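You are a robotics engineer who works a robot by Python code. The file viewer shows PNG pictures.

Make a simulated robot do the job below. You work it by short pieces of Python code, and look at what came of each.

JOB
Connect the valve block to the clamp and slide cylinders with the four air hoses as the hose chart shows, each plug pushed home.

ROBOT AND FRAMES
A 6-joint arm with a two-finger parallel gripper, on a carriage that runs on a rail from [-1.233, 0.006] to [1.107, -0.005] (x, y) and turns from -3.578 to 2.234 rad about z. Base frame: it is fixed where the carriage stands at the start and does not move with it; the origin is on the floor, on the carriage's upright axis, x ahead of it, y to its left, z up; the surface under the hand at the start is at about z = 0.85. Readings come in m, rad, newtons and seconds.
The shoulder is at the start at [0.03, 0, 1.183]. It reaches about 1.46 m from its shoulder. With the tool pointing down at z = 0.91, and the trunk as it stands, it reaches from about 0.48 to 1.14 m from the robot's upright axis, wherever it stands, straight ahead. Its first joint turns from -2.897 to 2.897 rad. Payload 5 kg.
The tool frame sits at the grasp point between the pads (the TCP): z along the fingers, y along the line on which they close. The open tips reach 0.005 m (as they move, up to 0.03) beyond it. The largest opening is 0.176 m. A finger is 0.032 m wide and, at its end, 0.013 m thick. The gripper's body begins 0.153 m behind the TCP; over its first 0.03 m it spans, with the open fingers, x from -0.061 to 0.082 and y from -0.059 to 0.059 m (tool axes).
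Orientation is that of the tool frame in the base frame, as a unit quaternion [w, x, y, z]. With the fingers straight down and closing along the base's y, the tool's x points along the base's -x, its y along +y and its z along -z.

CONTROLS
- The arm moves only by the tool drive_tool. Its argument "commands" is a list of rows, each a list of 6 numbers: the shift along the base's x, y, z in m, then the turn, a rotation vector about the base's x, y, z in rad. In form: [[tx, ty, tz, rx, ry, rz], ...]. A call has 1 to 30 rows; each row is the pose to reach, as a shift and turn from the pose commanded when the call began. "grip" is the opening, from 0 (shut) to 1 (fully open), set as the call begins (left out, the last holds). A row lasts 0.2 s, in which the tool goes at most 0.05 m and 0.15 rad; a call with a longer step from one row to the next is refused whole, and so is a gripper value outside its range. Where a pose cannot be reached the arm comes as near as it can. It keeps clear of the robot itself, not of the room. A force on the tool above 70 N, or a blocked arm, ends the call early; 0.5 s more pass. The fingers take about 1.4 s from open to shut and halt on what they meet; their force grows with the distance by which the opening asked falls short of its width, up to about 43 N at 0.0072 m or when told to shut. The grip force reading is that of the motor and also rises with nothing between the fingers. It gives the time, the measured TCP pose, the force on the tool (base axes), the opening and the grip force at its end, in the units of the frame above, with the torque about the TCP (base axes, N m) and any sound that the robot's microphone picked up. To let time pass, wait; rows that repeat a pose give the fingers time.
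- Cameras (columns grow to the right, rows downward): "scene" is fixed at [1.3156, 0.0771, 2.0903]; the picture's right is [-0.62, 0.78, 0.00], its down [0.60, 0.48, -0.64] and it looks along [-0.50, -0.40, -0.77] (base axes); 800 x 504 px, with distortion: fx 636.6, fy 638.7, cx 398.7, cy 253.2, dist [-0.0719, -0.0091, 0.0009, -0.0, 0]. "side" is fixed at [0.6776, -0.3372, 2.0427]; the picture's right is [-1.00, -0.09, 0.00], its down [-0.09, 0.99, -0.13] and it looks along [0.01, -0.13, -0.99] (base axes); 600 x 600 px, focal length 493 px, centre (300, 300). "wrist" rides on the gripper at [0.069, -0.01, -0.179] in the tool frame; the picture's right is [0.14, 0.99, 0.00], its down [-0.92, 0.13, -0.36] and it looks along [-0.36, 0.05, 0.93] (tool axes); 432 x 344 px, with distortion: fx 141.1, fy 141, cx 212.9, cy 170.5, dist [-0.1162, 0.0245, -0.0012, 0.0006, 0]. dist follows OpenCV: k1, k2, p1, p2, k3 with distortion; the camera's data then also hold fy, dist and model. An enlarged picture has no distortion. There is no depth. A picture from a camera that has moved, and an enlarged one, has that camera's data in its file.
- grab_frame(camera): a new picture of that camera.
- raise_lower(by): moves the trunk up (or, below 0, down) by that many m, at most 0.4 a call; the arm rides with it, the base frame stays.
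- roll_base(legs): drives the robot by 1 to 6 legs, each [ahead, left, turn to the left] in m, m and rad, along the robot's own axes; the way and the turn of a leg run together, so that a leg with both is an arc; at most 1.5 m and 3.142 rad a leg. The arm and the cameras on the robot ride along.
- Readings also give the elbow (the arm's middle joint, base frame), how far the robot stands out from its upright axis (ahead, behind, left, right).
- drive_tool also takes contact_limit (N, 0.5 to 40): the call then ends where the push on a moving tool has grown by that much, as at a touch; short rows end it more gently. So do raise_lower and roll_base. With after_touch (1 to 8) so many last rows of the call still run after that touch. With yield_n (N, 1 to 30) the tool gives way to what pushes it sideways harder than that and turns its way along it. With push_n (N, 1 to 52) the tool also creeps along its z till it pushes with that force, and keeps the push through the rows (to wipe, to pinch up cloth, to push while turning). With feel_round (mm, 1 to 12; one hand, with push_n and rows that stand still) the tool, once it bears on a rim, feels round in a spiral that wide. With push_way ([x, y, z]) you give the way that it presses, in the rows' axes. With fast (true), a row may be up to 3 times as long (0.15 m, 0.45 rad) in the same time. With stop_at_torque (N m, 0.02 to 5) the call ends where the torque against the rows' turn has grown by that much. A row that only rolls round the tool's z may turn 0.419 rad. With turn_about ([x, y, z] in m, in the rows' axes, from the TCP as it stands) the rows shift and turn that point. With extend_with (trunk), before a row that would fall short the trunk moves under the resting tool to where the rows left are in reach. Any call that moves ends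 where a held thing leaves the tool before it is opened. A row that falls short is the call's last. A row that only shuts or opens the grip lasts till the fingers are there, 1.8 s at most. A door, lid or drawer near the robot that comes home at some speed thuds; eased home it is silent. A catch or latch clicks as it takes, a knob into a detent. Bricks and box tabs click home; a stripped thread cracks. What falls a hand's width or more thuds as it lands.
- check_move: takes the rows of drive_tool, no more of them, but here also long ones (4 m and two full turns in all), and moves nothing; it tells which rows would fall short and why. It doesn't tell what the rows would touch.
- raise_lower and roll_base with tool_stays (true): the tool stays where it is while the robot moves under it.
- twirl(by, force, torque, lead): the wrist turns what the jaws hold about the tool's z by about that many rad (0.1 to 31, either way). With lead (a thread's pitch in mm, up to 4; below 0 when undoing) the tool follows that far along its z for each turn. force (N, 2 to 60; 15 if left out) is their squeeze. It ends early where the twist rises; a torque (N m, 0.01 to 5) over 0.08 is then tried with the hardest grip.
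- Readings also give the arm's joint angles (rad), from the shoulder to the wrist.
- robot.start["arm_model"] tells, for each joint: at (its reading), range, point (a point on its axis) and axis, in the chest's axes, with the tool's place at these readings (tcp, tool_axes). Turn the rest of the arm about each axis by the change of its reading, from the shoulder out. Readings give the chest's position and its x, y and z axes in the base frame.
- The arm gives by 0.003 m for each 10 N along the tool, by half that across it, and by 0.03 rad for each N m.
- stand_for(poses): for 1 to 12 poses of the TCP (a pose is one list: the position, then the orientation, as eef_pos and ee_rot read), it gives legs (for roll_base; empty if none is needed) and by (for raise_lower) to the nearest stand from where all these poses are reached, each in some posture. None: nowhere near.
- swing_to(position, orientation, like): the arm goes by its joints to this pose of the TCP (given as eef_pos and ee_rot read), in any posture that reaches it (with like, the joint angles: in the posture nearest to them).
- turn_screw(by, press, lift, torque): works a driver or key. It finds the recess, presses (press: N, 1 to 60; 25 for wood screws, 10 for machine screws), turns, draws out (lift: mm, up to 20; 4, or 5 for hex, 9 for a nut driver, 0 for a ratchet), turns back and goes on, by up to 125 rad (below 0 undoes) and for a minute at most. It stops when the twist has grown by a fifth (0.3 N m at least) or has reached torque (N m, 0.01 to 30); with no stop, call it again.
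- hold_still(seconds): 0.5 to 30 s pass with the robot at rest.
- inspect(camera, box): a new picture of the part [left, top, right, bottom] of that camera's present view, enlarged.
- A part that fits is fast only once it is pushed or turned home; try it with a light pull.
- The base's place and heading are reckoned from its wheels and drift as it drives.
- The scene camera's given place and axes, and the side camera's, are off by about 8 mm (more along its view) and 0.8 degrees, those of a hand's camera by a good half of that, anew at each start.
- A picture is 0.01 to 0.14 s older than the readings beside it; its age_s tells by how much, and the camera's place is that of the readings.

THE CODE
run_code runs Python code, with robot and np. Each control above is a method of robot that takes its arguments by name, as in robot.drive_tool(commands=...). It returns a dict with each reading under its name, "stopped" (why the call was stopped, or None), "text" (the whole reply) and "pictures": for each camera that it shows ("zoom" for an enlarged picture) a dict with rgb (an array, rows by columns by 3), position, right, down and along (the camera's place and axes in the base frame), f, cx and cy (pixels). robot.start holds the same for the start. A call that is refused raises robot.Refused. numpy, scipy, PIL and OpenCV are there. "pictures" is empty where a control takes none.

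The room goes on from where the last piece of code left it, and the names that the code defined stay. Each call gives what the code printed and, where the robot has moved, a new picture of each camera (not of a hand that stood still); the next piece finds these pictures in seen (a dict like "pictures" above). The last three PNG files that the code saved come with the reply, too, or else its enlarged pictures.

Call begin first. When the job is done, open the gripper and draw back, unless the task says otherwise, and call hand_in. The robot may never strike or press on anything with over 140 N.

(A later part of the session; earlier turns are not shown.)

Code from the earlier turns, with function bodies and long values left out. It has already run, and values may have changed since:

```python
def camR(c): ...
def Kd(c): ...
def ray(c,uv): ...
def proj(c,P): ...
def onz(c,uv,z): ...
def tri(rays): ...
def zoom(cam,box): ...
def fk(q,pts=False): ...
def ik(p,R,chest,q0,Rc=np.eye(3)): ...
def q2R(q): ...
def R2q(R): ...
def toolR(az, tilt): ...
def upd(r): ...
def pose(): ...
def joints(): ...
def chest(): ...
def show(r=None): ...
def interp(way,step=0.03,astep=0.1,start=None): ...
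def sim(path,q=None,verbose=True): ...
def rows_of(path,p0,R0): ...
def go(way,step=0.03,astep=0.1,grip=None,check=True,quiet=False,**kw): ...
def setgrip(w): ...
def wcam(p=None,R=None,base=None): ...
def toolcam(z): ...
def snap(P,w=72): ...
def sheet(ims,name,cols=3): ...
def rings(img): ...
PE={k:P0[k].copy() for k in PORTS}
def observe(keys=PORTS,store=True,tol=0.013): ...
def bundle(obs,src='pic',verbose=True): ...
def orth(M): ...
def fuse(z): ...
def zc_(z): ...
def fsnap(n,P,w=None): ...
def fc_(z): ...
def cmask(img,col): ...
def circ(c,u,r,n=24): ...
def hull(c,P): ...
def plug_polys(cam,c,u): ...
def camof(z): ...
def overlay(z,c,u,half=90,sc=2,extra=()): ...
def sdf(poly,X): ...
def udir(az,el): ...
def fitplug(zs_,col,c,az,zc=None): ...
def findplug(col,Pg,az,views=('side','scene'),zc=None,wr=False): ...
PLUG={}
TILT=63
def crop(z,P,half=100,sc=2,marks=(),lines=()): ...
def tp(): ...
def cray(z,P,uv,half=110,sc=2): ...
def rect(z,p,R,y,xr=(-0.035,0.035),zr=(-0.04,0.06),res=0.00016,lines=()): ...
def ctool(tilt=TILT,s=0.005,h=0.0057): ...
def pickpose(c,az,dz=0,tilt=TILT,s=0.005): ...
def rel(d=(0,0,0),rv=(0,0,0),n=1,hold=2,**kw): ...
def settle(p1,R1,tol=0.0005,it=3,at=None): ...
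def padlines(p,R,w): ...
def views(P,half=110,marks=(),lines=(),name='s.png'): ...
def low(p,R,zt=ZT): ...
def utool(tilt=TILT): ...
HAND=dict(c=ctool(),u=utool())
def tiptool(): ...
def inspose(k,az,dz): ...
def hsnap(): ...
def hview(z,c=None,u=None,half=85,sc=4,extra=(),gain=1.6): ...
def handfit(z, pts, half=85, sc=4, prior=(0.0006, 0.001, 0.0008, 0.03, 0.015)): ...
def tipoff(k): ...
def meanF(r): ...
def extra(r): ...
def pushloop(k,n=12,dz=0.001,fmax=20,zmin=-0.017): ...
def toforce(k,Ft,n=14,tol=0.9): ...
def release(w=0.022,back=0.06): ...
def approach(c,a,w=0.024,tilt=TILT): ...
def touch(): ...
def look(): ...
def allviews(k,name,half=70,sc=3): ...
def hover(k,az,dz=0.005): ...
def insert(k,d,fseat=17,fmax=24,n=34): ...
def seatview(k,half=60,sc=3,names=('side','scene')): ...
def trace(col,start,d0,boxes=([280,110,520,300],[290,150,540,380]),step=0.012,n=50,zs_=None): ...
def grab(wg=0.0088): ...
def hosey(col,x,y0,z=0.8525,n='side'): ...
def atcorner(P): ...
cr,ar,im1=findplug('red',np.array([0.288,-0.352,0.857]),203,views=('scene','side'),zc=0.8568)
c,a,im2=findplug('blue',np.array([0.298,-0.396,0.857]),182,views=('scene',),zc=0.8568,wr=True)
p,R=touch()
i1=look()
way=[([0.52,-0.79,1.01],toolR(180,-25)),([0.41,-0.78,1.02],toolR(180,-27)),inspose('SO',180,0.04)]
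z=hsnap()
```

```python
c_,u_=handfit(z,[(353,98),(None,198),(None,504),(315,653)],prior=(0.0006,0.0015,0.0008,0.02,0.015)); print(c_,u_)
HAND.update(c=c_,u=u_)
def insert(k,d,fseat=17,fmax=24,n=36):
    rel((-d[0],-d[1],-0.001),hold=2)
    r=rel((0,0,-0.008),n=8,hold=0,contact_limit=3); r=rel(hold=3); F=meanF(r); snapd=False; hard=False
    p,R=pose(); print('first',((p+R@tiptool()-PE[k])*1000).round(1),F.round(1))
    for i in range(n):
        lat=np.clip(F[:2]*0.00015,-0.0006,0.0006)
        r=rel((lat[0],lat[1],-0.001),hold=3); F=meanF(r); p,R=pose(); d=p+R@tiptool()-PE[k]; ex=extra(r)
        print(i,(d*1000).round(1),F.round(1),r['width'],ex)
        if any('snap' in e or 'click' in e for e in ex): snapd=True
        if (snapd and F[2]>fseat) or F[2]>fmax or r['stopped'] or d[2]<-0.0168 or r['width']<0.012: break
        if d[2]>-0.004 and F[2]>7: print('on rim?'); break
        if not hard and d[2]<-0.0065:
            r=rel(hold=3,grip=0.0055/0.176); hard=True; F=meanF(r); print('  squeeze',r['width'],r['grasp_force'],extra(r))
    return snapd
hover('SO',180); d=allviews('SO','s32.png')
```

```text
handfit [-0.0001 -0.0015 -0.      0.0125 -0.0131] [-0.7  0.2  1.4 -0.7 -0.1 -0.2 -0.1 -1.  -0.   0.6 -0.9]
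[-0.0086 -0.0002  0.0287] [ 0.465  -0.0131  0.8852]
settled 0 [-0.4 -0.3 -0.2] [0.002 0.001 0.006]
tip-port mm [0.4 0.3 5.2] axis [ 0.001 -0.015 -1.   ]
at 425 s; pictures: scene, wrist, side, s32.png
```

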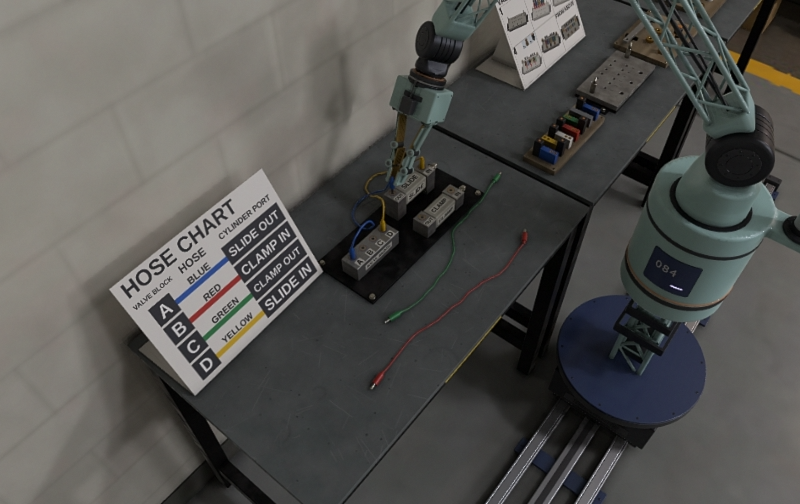

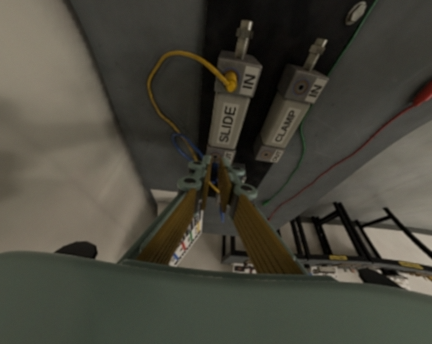

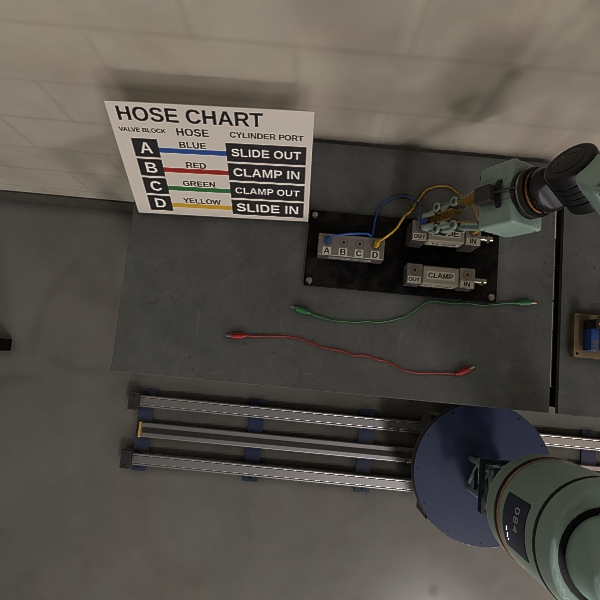

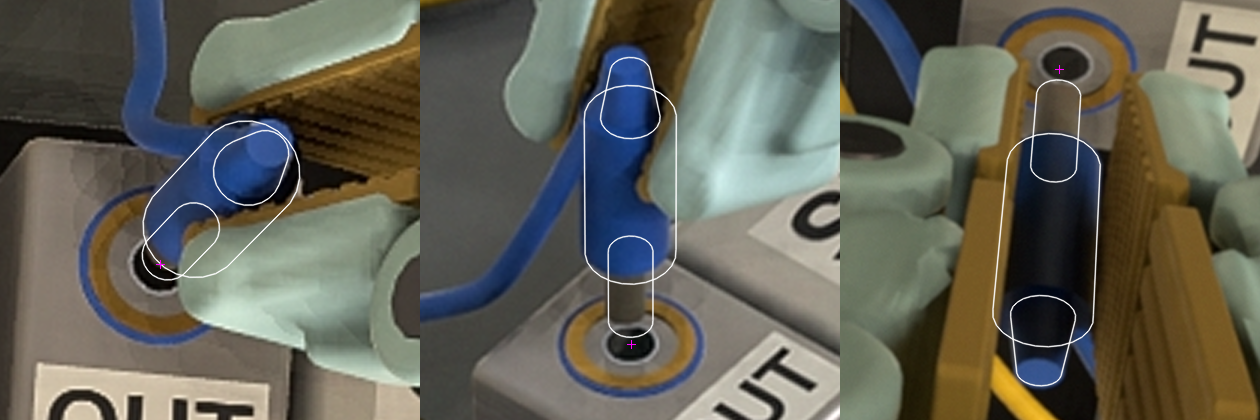

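```python
ok=insert('SO',np.array([0.0004,-0.0003,0])); print(ok); allviews('SO','s33.png')
```

```text
first [-0.   0.5 -2.3] [ 0.1 -0.8  0.4]
0 [ 0.7  0.1 -4.1] [0.2 0.2 1.7] 0.0128 []
1 [ 0.2 -0.  -5.2] [-1.  -0.7  2.4] 0.0128 []
2 [ 0.2  0.1 -5.7] [0.3 0.2 4.3] 0.0128 []
3 [ 0.9  0.2 -6.4] [-0.4 -0.6  3.8] 0.0128 []
4 [-0.8  0.3 -7.2] [ 0.2 -0.5  2.6] 0.0128 []
  squeeze 0.0128 42.5 []
5 [ 0.2  0.2 -9.2] [-1.3 -1.1  4.4] 0.0128 []
6 [ 0.2  0.1 -9.6] [ 0.5 -0.2  5.7] 0.0128 []
7 [ 0.4 -0.3 -8.9] [ 2.  -1.1  5.4] 0.0128 []
8 [-0.6 -0.6 -9.7] [-0.2 -0.6  7.4] 0.0128 []
9 [ 0.4  1.1 -9.6] [1.1 0.1 8.1] 0.0128 []
10 [  0.4  -0.  -11.6] [ 0.1  1.4 10.5] 0.0128 []
11 [ -0.2  -0.6 -12.5] [-0.3  0.2 10.8] 0.0128 []
12 [  1.1   0.  -14.1] [-0.6 -0.5  9.5] 0.0128 ['heard: snap']
13 [  0.1  -0.1 -15.5] [-0.4 -0.6  9. ] 0.0128 []
14 [  0.1  -0.2 -15.9] [-1.8 -0.1  8.6] 0.0128 []
15 [  0.1  -0.1 -15.9] [ 0.6  0.9 11.1] 0.0128 []
16 [  0.1  -0.1 -15.9] [-2.   1.9 14.3] 0.0128 []
17 [  0.2  -0.2 -16. ] [-0.2 -0.4 16.4] 0.0128 []
18 [  0.2  -0.3 -15.9] [ 1.8  1.3 19.2] 0.0128 []
True
tip-port mm [  0.7  -0.3 -14.9] axis [ 0.02  -0.015 -1.   ]
at 448 s; pictures: scene, wrist, side, s33.png
```

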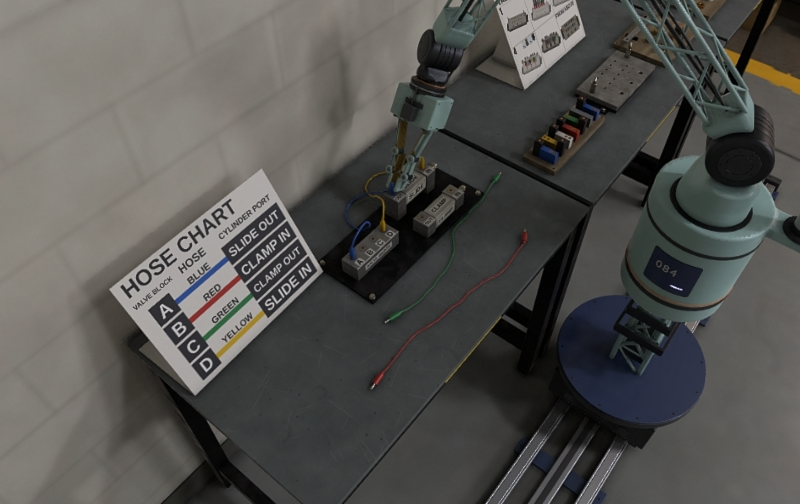

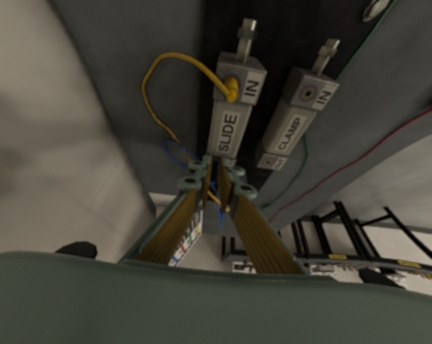

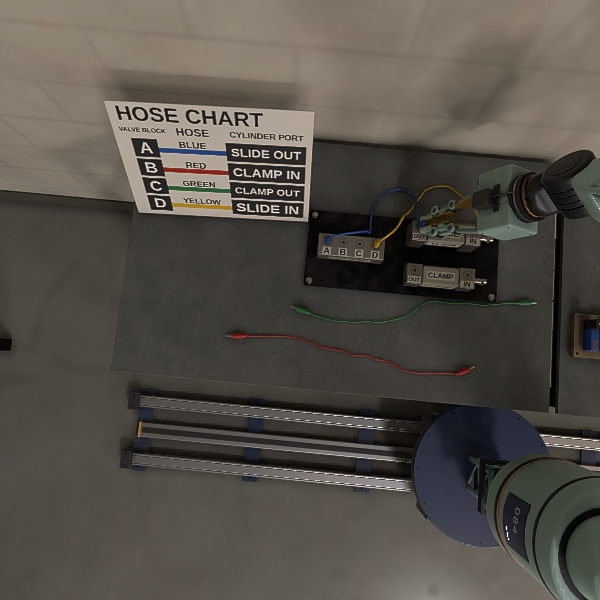

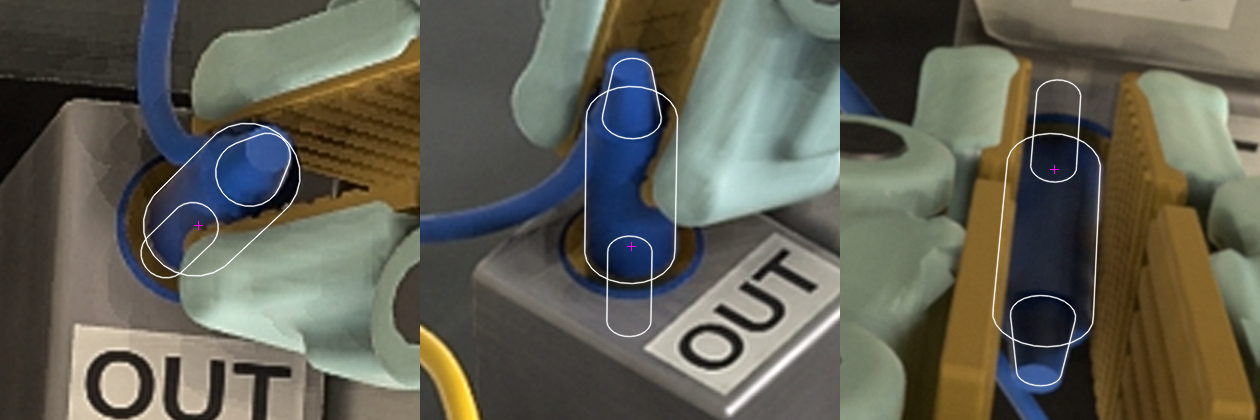

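```python
toforce('SO',-3.0); toforce('SO',1.5)
release()
p,R=pose()
go([(p+[0.0,0.02,0.09],R),([0.27,-0.53,1.12],toolR(180,0))]); rel(hold=2)
sheet(seatview('SO')+seatview('SI'),'s34.png',cols=4)
cg,ag,im1=findplug('green',np.array([0.681,-0.456,0.857]),-14,zc=0.8568); PLUG['g1']=(cg,ag)
cr,ar,im2=findplug('red',np.array([0.83,-0.381,0.857]),8,zc=0.8568); PLUG['r1']=(cr,ar)
zF=[]
for nme,b in zip(('scene','side'),([300,140,480,290],[300,160,460,300])):
    z=zoom(nme,b); z['n']=nme; zF.append(z)
way=[([0.42,-0.52,1.10],toolR(135,0)),([0.57,-0.52,1.03],toolR(90,-5))]
sim(interp(way)); go(way,grip=0.15/0.176); rel(hold=2)
zw=snap(np.array([0.56,-0.66,0.94]),w=130)
HB=trace('blue',PE['A']+[0,0,0.033],[0,0,1.],zs_=zF+[zw],n=30); print(HB[::1][:20])
sheet([crop(z,np.array([0.56,-0.66,0.93]),200,1.4,lines=[HB]) for z in zF+[zw]],'s35.png')
```

```text
0 [  0.2   0.4 -15. ] [ 4.5 -0.4 16.4] []
  1 [  0.1   0.6 -15. ] [ 0.7 -0.5 11.5] []
  2 [  0.1   0.5 -15. ] [-2.2  0.4  6.6] []
  3 [  1.2  -0.1 -14.7] [-1.6 -2.1  0.7] []
  4 [  1.2  -0.1 -14.7] [-1.7 -2.1  0.5] []
  5 [  1.2  -0.2 -14.7] [-0.8 -1.1 -2.8] []
  0 [  1.3  -0.1 -14.7] [-0.7 -0.1 -0.6] []
  1 [  1.4  -0.1 -14.7] [-0.2  0.4  1.6] []
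open 0.0215 [ 0.31 -0.03  0.54] []
t 458.6 p [0.363, -0.6661, 1.0045] F [0.4, 0.2, 0.0] M [0.04, 0.02, 0.03] w 0.0215 gf 0.0 q [1.314, 0.623, 0.0, 2.0, 0.942, 0.599, -2.126]  
   >> joints allow a turn about the tool's z of: [5.061, -0.873]
t 461.2 p [0.2702, -0.5311, 1.1212] F [0.4, 0.0, -0.3] M [-0.03, 0.05, 0.05] w 0.0215 gf 0.0 q [1.145, 0.318, 0.0, 2.129, -0.003, 0.691, -1.145]  
   >> joints allow a turn about the tool's z of: [4.014, -1.745]
green [ 0.6811 -0.4565  0.8568] [ 0.9677 -0.2522  0.0041] az -14.6
red [ 0.8303 -0.3815  0.8568] [ 0.9958  0.0914 -0.0067] az 5.2
sim n 16 err 0.0 jump 0.14 end [ 0.74  0.59  0.    1.87 -0.11  0.63  0.92] min|j6| 0.63 lo [ 0.74  0.33  0.    1.87 -0.11  0.63 -1.01] hi [ 1.11  0.59  0.    2.11 -0.    0.72  0.92]
t 465.7 p [0.5692, -0.5197, 1.0297] F [-0.1, -0.1, -0.3] M [0.06, 0.05, -0.01] w 0.1498 gf 0.1 q [0.738, 0.588, 0.0, 1.871, -0.106, 0.625, 0.922]  
   >> joints allow a turn about the tool's z of: [2.094, -3.84]
[[ 0.6357 -0.6212  0.9381]
 [ 0.6359 -0.6163  0.949 ]
 [ 0.6294 -0.6189  0.9587]
 [ 0.6188 -0.6227  0.9629]
 [ 0.6082 -0.6248  0.968 ]
 [ 0.5967 -0.6276  0.9699]
 [ 0.5859 -0.632   0.9668]
 [ 0.5756 -0.636   0.9621]
 [ 0.5663 -0.6407  0.9562]
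 [ 0.5598 -0.6455  0.9473]
 [ 0.5534 -0.6498  0.9381]
 [ 0.5473 -0.6513  0.9279]
 [ 0.5429 -0.654   0.917 ]
 [ 0.5397 -0.6595  0.9069]
 [ 0.5374 -0.6659  0.897 ]
 [ 0.5365 -0.6735  0.8877]
 [ 0.5347 -0.6814  0.8789]
 [ 0.533  -0.69    0.8707]
 [ 0.5316 -0.696   0.8604]
 [ 0.5301 -0.7009  0.8495]]
at 466 s; pictures: scene, wrist, side, s34.png, s35.png
```

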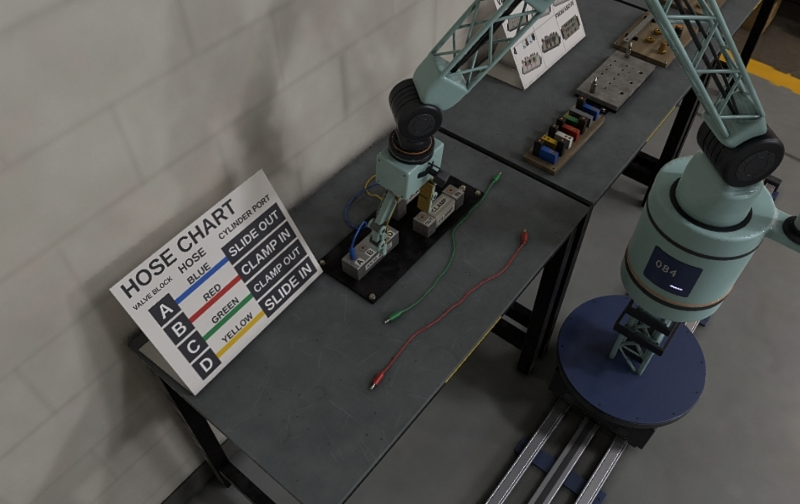

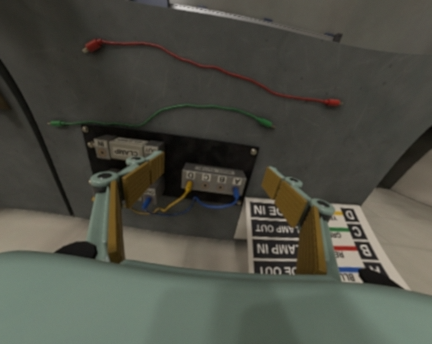

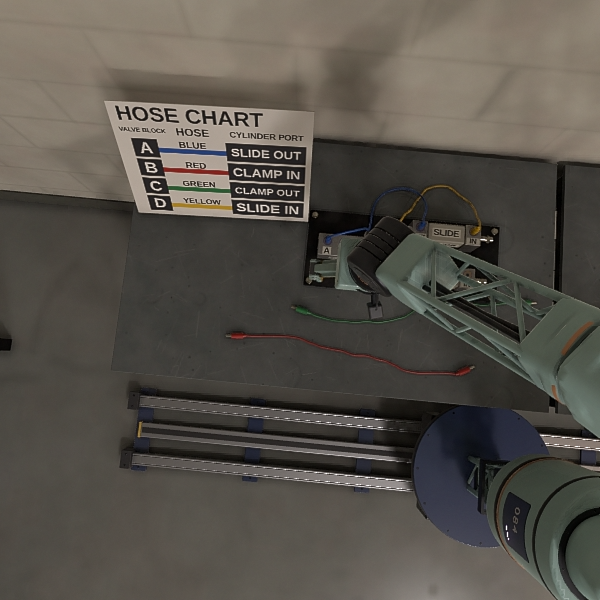

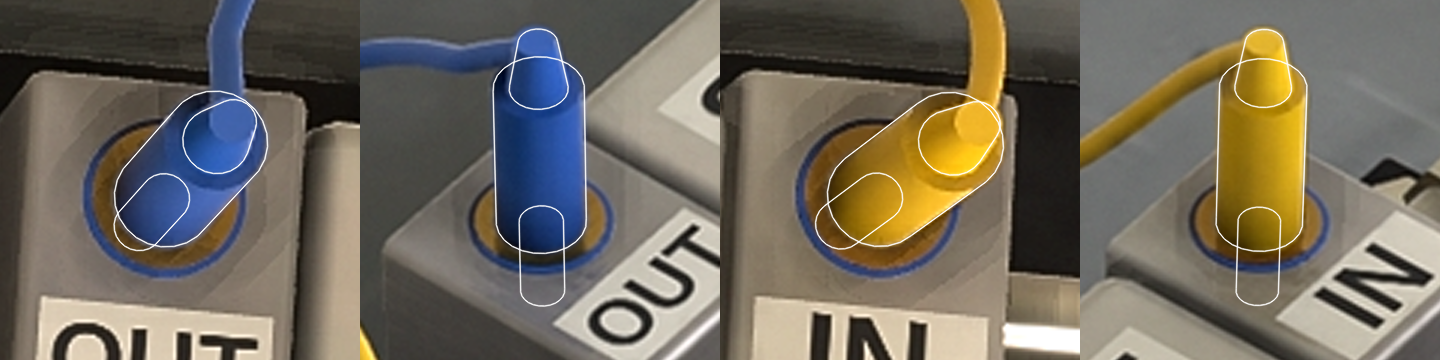

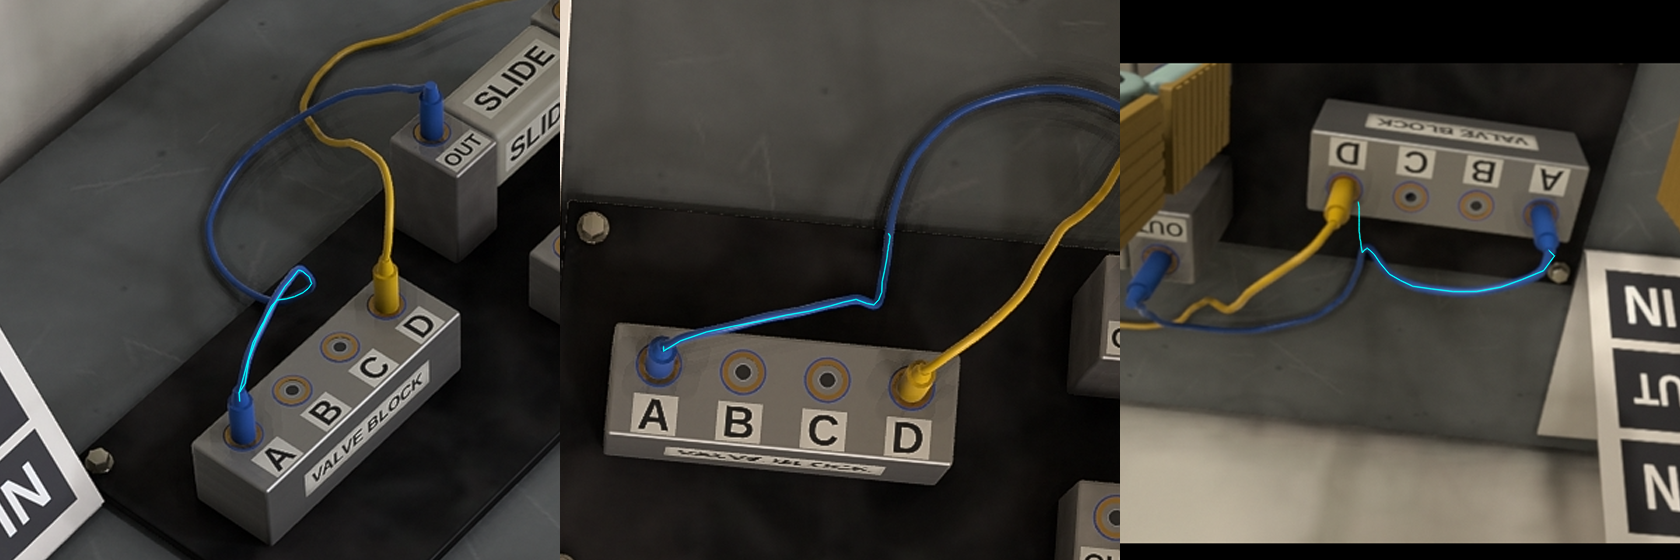

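```python
Rn=toolR(90,0)
go([([0.577,-0.57,1.02],Rn)],grip=0.004/0.176)
go([([0.577,-0.585,0.96],Rn)],step=0.005,contact_limit=4)
go([([0.578,-0.64,0.96],Rn),([0.60,-0.70,0.96],Rn)],step=0.005,contact_limit=4)
rel(hold=5); i1=look()
go([([0.595,-0.68,1.0],Rn),([0.59,-0.66,1.05],Rn)],step=0.005,contact_limit=4)
go([([0.50,-0.46,1.08],toolR(110,0))],grip=0.06/0.176); rel(hold=5)
sheet(i1+look(),'s36.png',cols=2)
```

```text
t 467.7 p [0.5786, -0.5711, 1.0201] F [0.3, -0.2, 0.5] M [-0.05, 0.03, 0.0] w 0.0067 gf 0.6 q [0.805, 0.667, 0.0, 1.723, 0.0, 0.756, 0.764]  
   >> joints allow a turn about the tool's z of: [2.094, -3.665]
t 470.8 p [0.5758, -0.5847, 0.9579] F [-0.1, 0.3, -0.1] M [-0.04, -0.03, 0.0] w 0.0049 gf 0.0 q [0.82, 0.742, 0.0, 1.728, 0.0, 0.675, 0.75]  
   >> joints allow a turn about the tool's z of: [2.269, -3.665]
t 476.6 p [0.6001, -0.7003, 0.9592] F [0.1, 0.4, 0.3] M [0.04, 0.06, -0.03] w 0.0049 gf 0.2 q [0.887, 0.859, 0.0, 1.443, 0.0, 0.834, 0.682]  
   >> joints allow a turn about the tool's z of: [2.269, -3.665]
t 482.6 p [0.5909, -0.6597, 1.0499] F [-0.4, 0.6, 0.1] M [-0.02, 0.0, 0.03] w 0.0049 gf 0.1 q [0.867, 0.731, 0.0, 1.503, -0.002, 0.908, 0.712]  
   >> joints allow a turn about the tool's z of: [2.269, -3.665]
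t 484.6 p [0.5011, -0.459, 1.0798] F [-0.4, -0.4, -0.5] M [0.15, 0.05, -0.01] w 0.06 gf 0.1 q [0.77, 0.449, 0.0, 2.011, -0.014, 0.674, 0.461]  
   >> joints allow a turn about the tool's z of: [2.443, -3.316]
at 486 s; pictures: scene, wrist, side, s36.png
```

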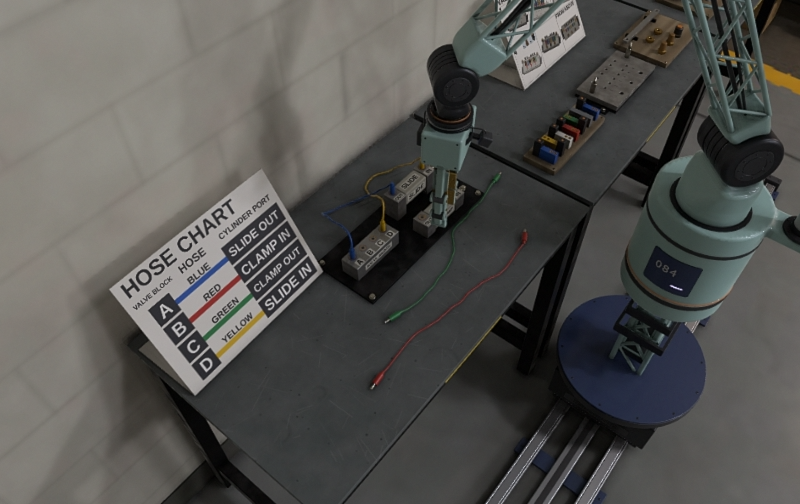

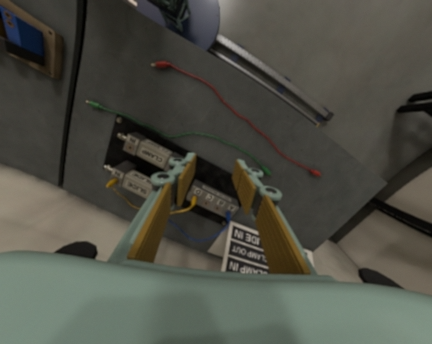

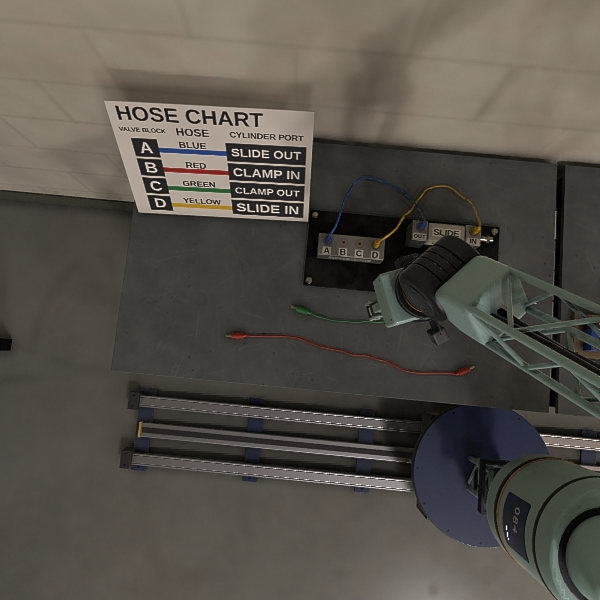

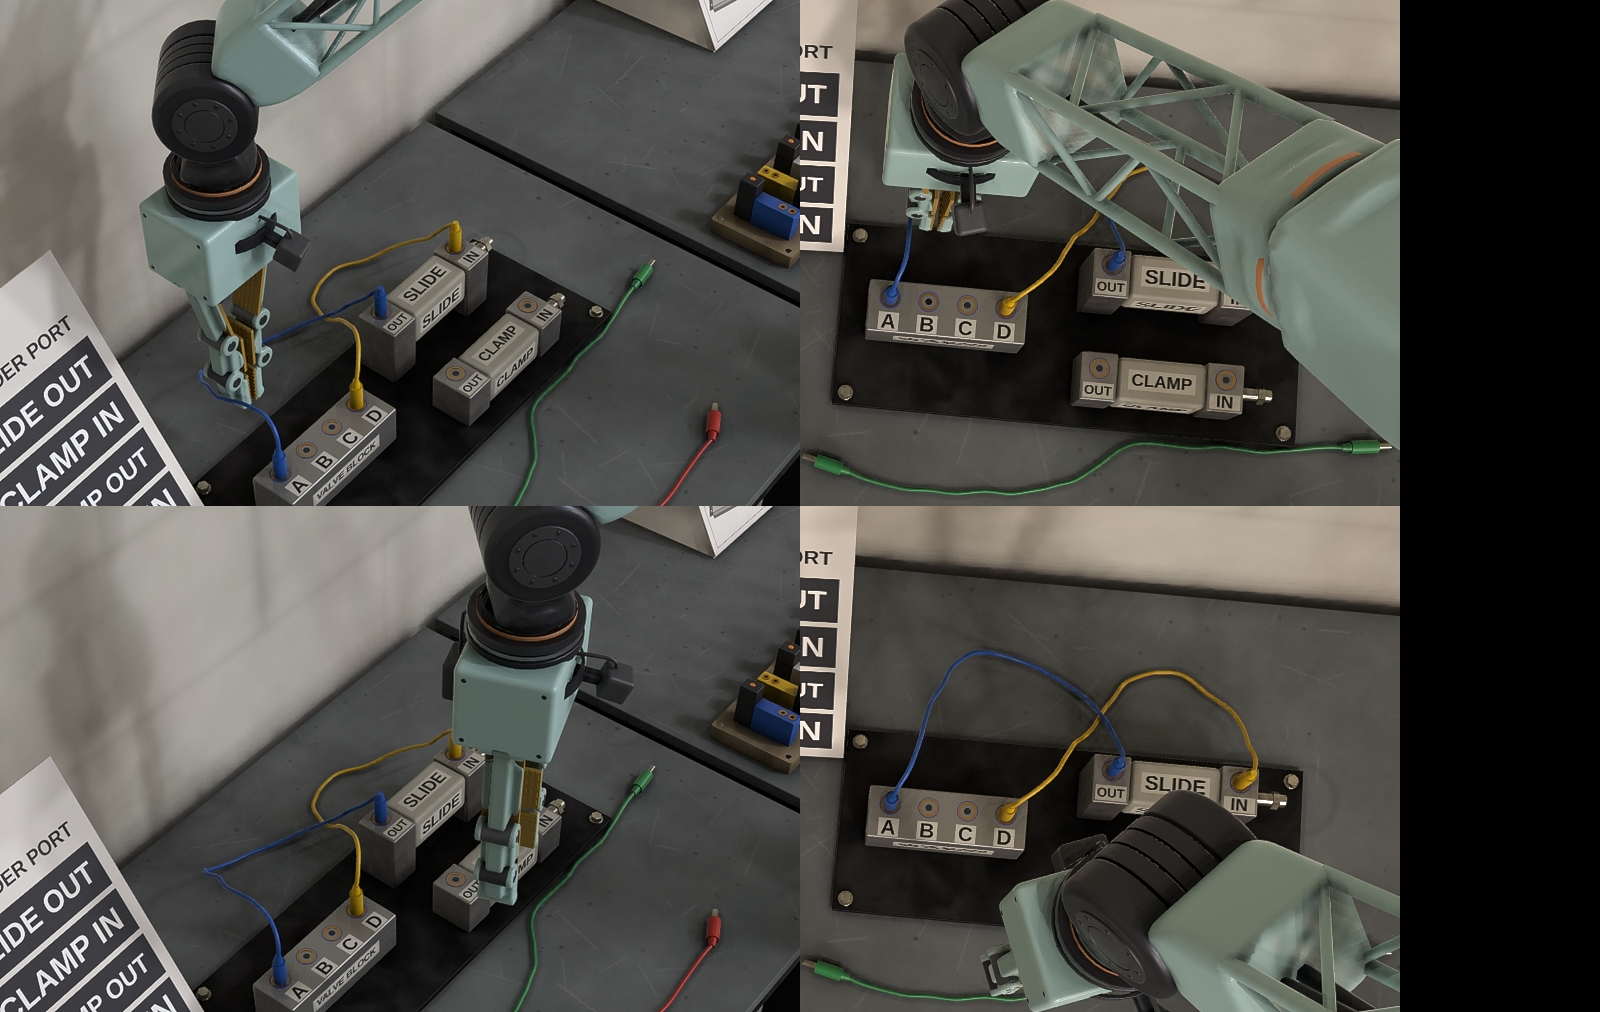

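```python
c,a,im=findplug('green',np.array([0.146,-0.525,0.857]),185,zc=0.8568); PLUG['g2']=(c,a); sheet(im,'s37.png')
T2=35
def pp2(c,a,dz): return pickpose(c,a,dz,tilt=T2,s=0.003)
c2=np.array([0.165,-0.445,0.857]); a2=183
way=[([0.30,-0.48,1.08],toolR(180,10)),pp2(c,a,0.08),pp2(c,a,0.012)]
full=way+[pp2(c2,a2,0.012),pp2(c2,a2,0.0)]
sim(interp(full)); print(robot.check_move(commands=rows_of(full,*pose()))['text'])
go(way[:2],grip=0.024/0.176)
go(way[2:],step=0.006,contact_limit=4,quiet=True); settle(*way[2],tol=0.001,it=1)
p,R=touch(); print(R.T@(c-p),ctool(T2,0.003))
views(c,marks=[c],name='s38.png');
```

```text
green [ 0.1648 -0.5182  0.8569] [-0.9551 -0.28    0.097 ] az 196.3
sim n 26 err 0.0 jump 0.14 end [ 0.92  0.76  0.    2.34 -0.92  0.64 -0.07] min|j6| 0.64 lo [ 0.78  0.37  0.    2.01 -1.12  0.64 -0.79] hi [ 0.97  0.76  0.    2.34 -0.01  0.73  0.34]
every row is in reach
t 490.1 p [0.1685, -0.5168, 0.9646] F [-0.6, 0.5, -0.2] M [-0.07, -0.05, 0.08] w 0.0241 gf 0.1 q [0.969, 0.618, 0.0, 2.29, -0.967, 0.709, -0.356]  
   >> joints allow a turn about the tool's z of: [3.316, -2.618]
settled 1 [ 0.1 -0.8  1.3] [-0.001  0.    -0.004]
stopped in row 13: the force on the tool changed by as much as was asked; the commanded pose now lies on the row's line, as far along as the tool got
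corner z 0.8501 [-0.12  0.16  0.25]
[-0.0099 -0.0021  0.0242] [-0.0103  0.      0.0246]
at 498 s; pictures: scene, wrist, side, s37.png, s38.png
```

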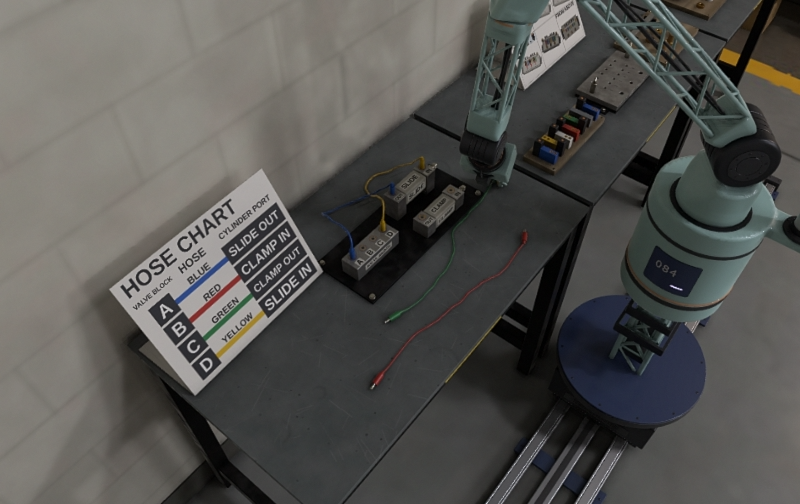

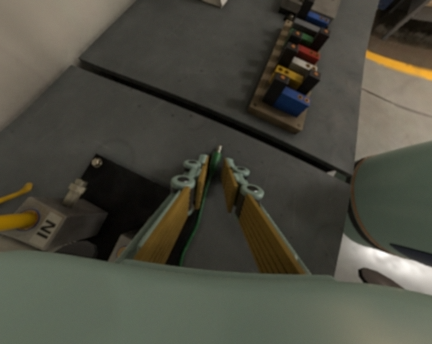

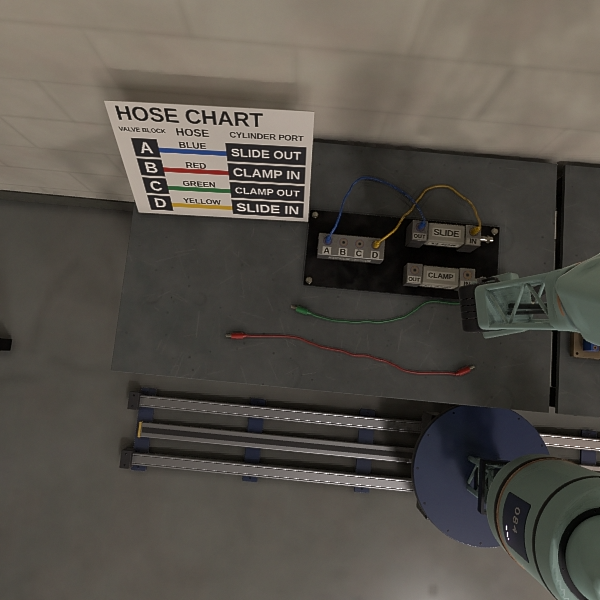

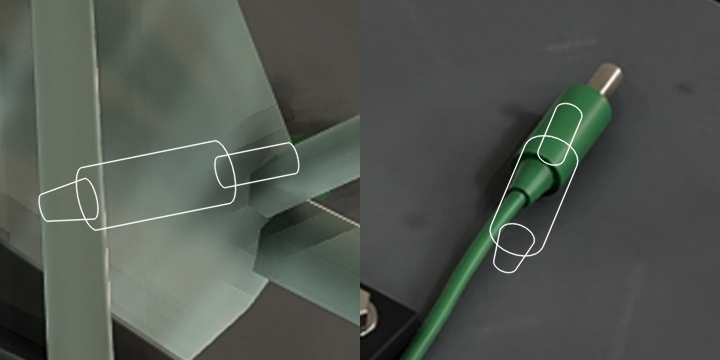

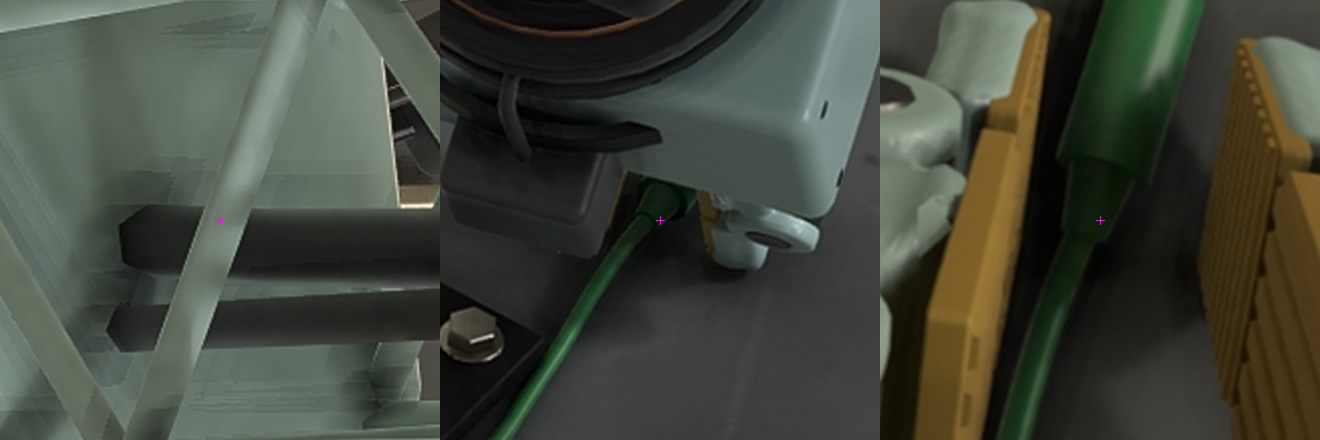

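```python
rel((0,0,0.02),n=4,hold=3)
Pg=np.array([0.146,-0.525,0.857]); zw=snap(Pg)
c,u,az=fitplug([zw],'green',Pg,np.radians(187),0.8568); a=np.degrees(az); print(c,u,a)
i1=overlay(zw,c,u,110,2)
assert np.linalg.norm(c-Pg)<0.008
go([pp2(c,a,0.012)],step=0.006,contact_limit=4,quiet=True); settle(*pp2(c,a,0.012),tol=0.001,it=1)
p,R=touch(); print(R.T@(c-p),ctool(T2,0.003))
sheet([i1,crop(snap(c),c,110,2,marks=[c])],'s39.png')
```

```text
[ 0.145  -0.5229  0.8567] [-0.9927 -0.1142 -0.0376] 186.56457184628124
settled 0 [0.2 0.2 0.6] [ 0.001 -0.001 -0.006]
stopped in row 14: the force on the tool changed by as much as was asked; the commanded pose now lies on the row's line, as far along as the tool got
corner z 0.8509 [-0.24  0.22 -0.07]
[-0.0108  0.0002  0.0248] [-0.0103  0.      0.0246]
at 506 s; pictures: scene, wrist, side, s39.png
```

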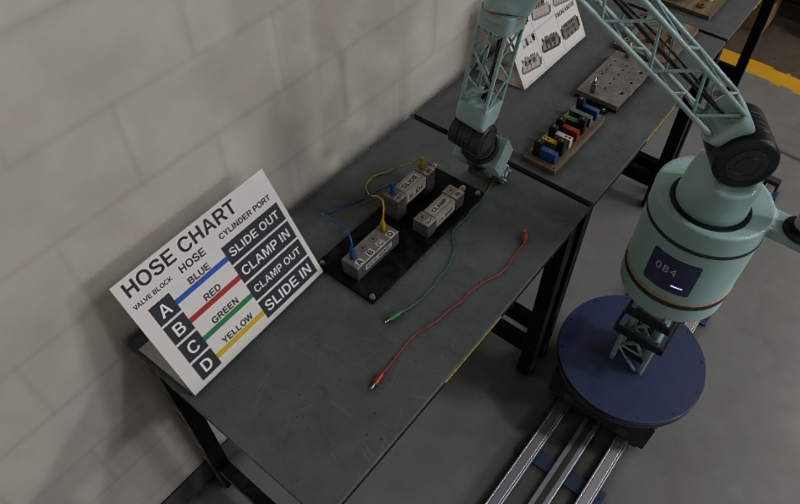

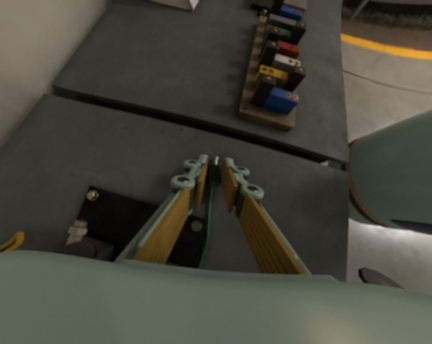

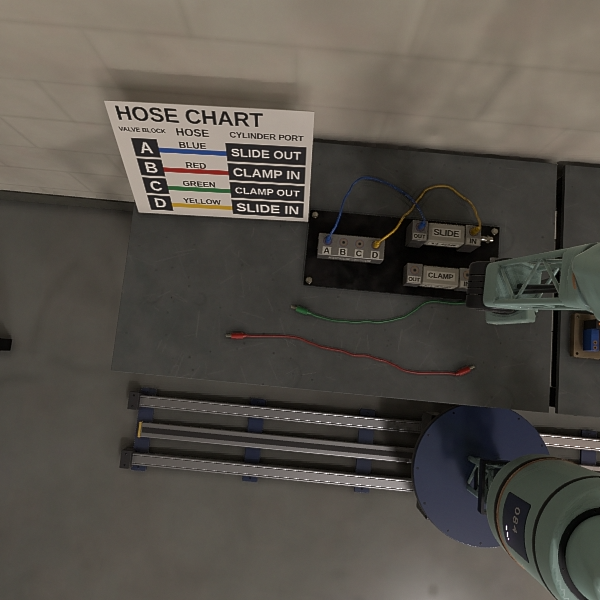

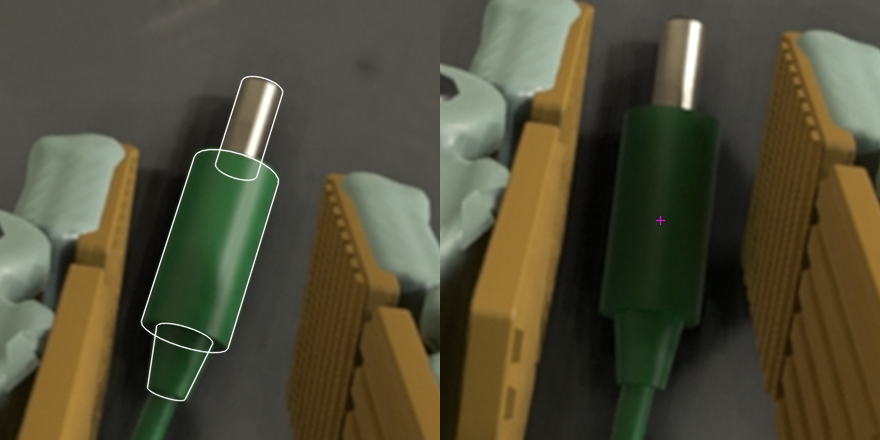

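```python
assert grab()
c2=np.array([0.16,-0.435,0.857]); a2=184
go([pp2(c2,a2,0.02)],step=0.008,quiet=True); go([pp2(c2,a2,0.008)],step=0.004,contact_limit=3,quiet=True)
r=rel((0,0,-0.012),n=12,hold=0,contact_limit=2.5); print(r['stopped'],r['width'])
r=upd(robot.drive_tool(commands=[[0]*6]*3,grip=0.024/0.176))
rel((0,0,0.05),n=6,hold=0)
go([([0.27,-0.46,1.08],toolR(180,5))],grip=0.05/0.176); rel(hold=2)
cg,ag,im1=findplug('green',np.array([0.681,-0.456,0.857]),-14,zc=0.8568); PLUG['g1']=(cg,ag); sheet(im1,'s40.png')
c,a=cg,ag
way=[([0.50,-0.45,1.10],toolR(80,0)),([0.62,-0.44,1.06],toolR(a,10)),pickpose(c,a,0.07),pickpose(c,a,0)]
sim(interp(way)); p,R=way[-1]
print('body corners',[(p+R@np.array([-0.061,s*0.059,z])).round(3) for s in(-1,1) for z in(-0.153,-0.25)])
print(robot.check_move(commands=rows_of(way,*pose()))['text'])
```

```text
grab 0.0133 19.5 [-0.17 -0.04  0.17] []
lift 0.0133 19.8 [-0.41 -0.03 -0.1 ] []
lift 0.0133 19.7 [ 0.17  0.14 -0.23] []
stopped in row 11: the force on the tool changed by as much as was asked; the commanded pose now lies on the row's line, as far along as the tool got 0.0125
t 524.1 p [0.2709, -0.461, 1.08] F [0.1, 0.7, -1.3] M [0.04, 0.03, -0.02] w 0.05 gf 0.2 q [1.042, 0.316, 0.0, 2.264, -0.134, 0.609, -0.93]  
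   >> joints allow a turn about the tool's z of: [3.84, -2.094]
green [ 0.6922 -0.4559  0.8568] [ 0.9617 -0.274   0.003 ] az -15.9
sim n 48 err 0.0 jump 0.73 end [ 0.8   1.    0.    2.36  2.66  1.29 -0.11] min|j6| 0.19 lo [ 0.67  0.32  0.    1.96 -0.12  0.19 -0.83] hi [1.02 1.   0.   2.4  2.66 1.29 2.64]
body corners [array([ 0.529, -0.348,  0.893]), array([ 0.446, -0.324,  0.937]), array([ 0.497, -0.462,  0.893]), array([ 0.414, -0.438,  0.937])]
would fall short: row 2, 3, 4 (row 2: joint 6 at its end (1 is at the shoulder); short by 0.012 m and 0.454 rad; another posture of the arm reaches the last pose; with extend_with the robot looks for a place from which the rows are in reach)
at 525 s; pictures: scene, wrist, side, s40.png
```

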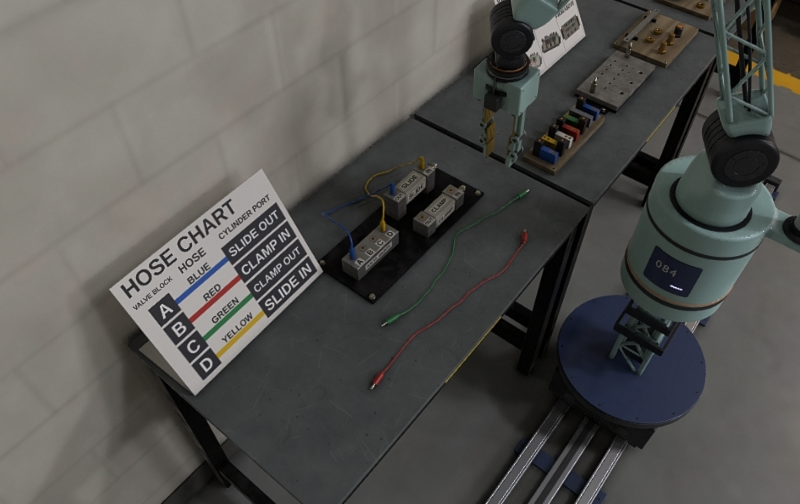

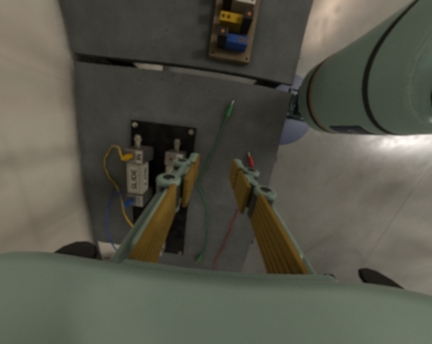

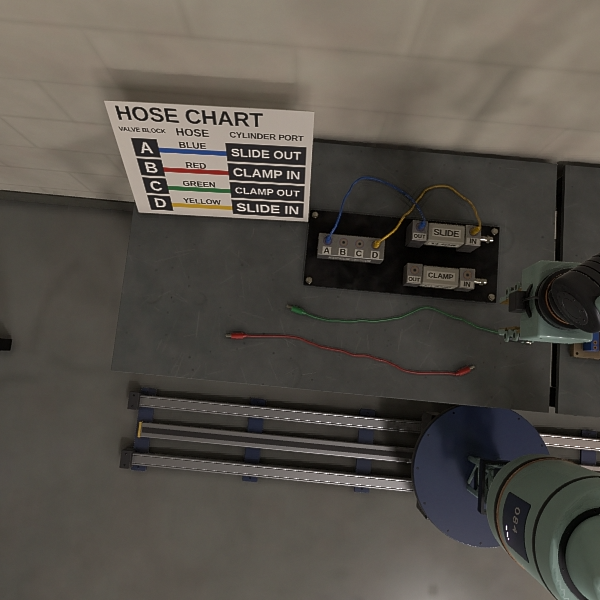

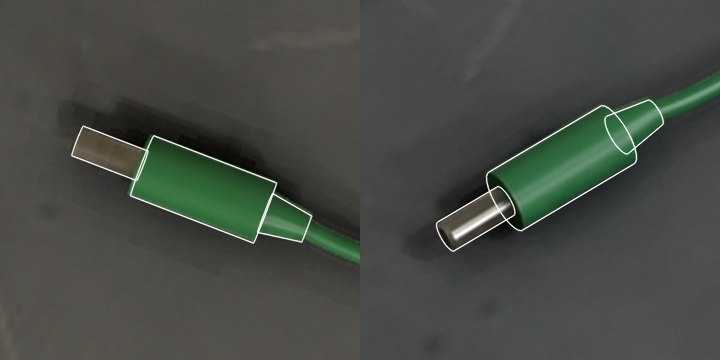

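```python
way1=[([0.50,-0.45,1.10],toolR(80,0)),([0.66,-0.44,1.08],toolR(20,0))]
way2=[([0.68,-0.44,1.03],toolR(15,TILT)),pickpose(c,a,0.10),pickpose(c,a,0.06)]
sim(interp(way1+way2+[pickpose(c,a,0)]))
go(way1,grip=0.024/0.176)
t=robot.check_move(commands=rows_of(way2+[pickpose(c,a,0)],*pose()))['text']; print(t)
assert 'every row' in t
go(way2,astep=0.07)
approach(c,a); p,R=touch(); print('plug in tool',R.T@(c-p),ctool())
views(c,marks=[c],name='s41.png');
```

```text
sim n 51 err 0.0 jump 0.23 end [ 0.8   1.    0.    2.36  2.66  1.29 -0.11] min|j6| 0.55 lo [ 0.61  0.32  0.    1.74 -0.12  0.55 -0.83] hi [1.02 1.   0.   2.4  2.66 1.29 2.18]
t 531.4 p [0.6607, -0.4377, 1.0829] F [0.7, 0.8, -0.1] M [-0.05, 0.03, 0.03] w 0.024 gf 0.0 q [0.609, 0.578, 0.0, 1.744, 0.005, 0.819, 2.185]  
   >> joints allow a turn about the tool's z of: [0.698, -5.061]
every row is in reach
t 537.4 p [0.6711, -0.4499, 0.937] F [1.0, 0.1, 0.0] M [-0.01, 0.05, -0.03] w 0.024 gf 0.0 q [0.806, 0.88, 0.0, 2.389, 2.637, 1.208, -0.068]  
   >> joints allow a turn about the tool's z of: [2.967, -2.793]
settled 2 [-1.1  0.3 -1.5] [-0.002 -0.006  0.006]
stopped in row 13: the force on the tool changed by as much as was asked; the commanded pose now lies on the row's line, as far along as the tool got
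corner z 0.85 [-0.02 -0.23  0.35]
plug in tool [-0.0085  0.0018  0.0281] [-0.0087  0.      0.0294]
at 546 s; pictures: scene, wrist, side, s41.png
```

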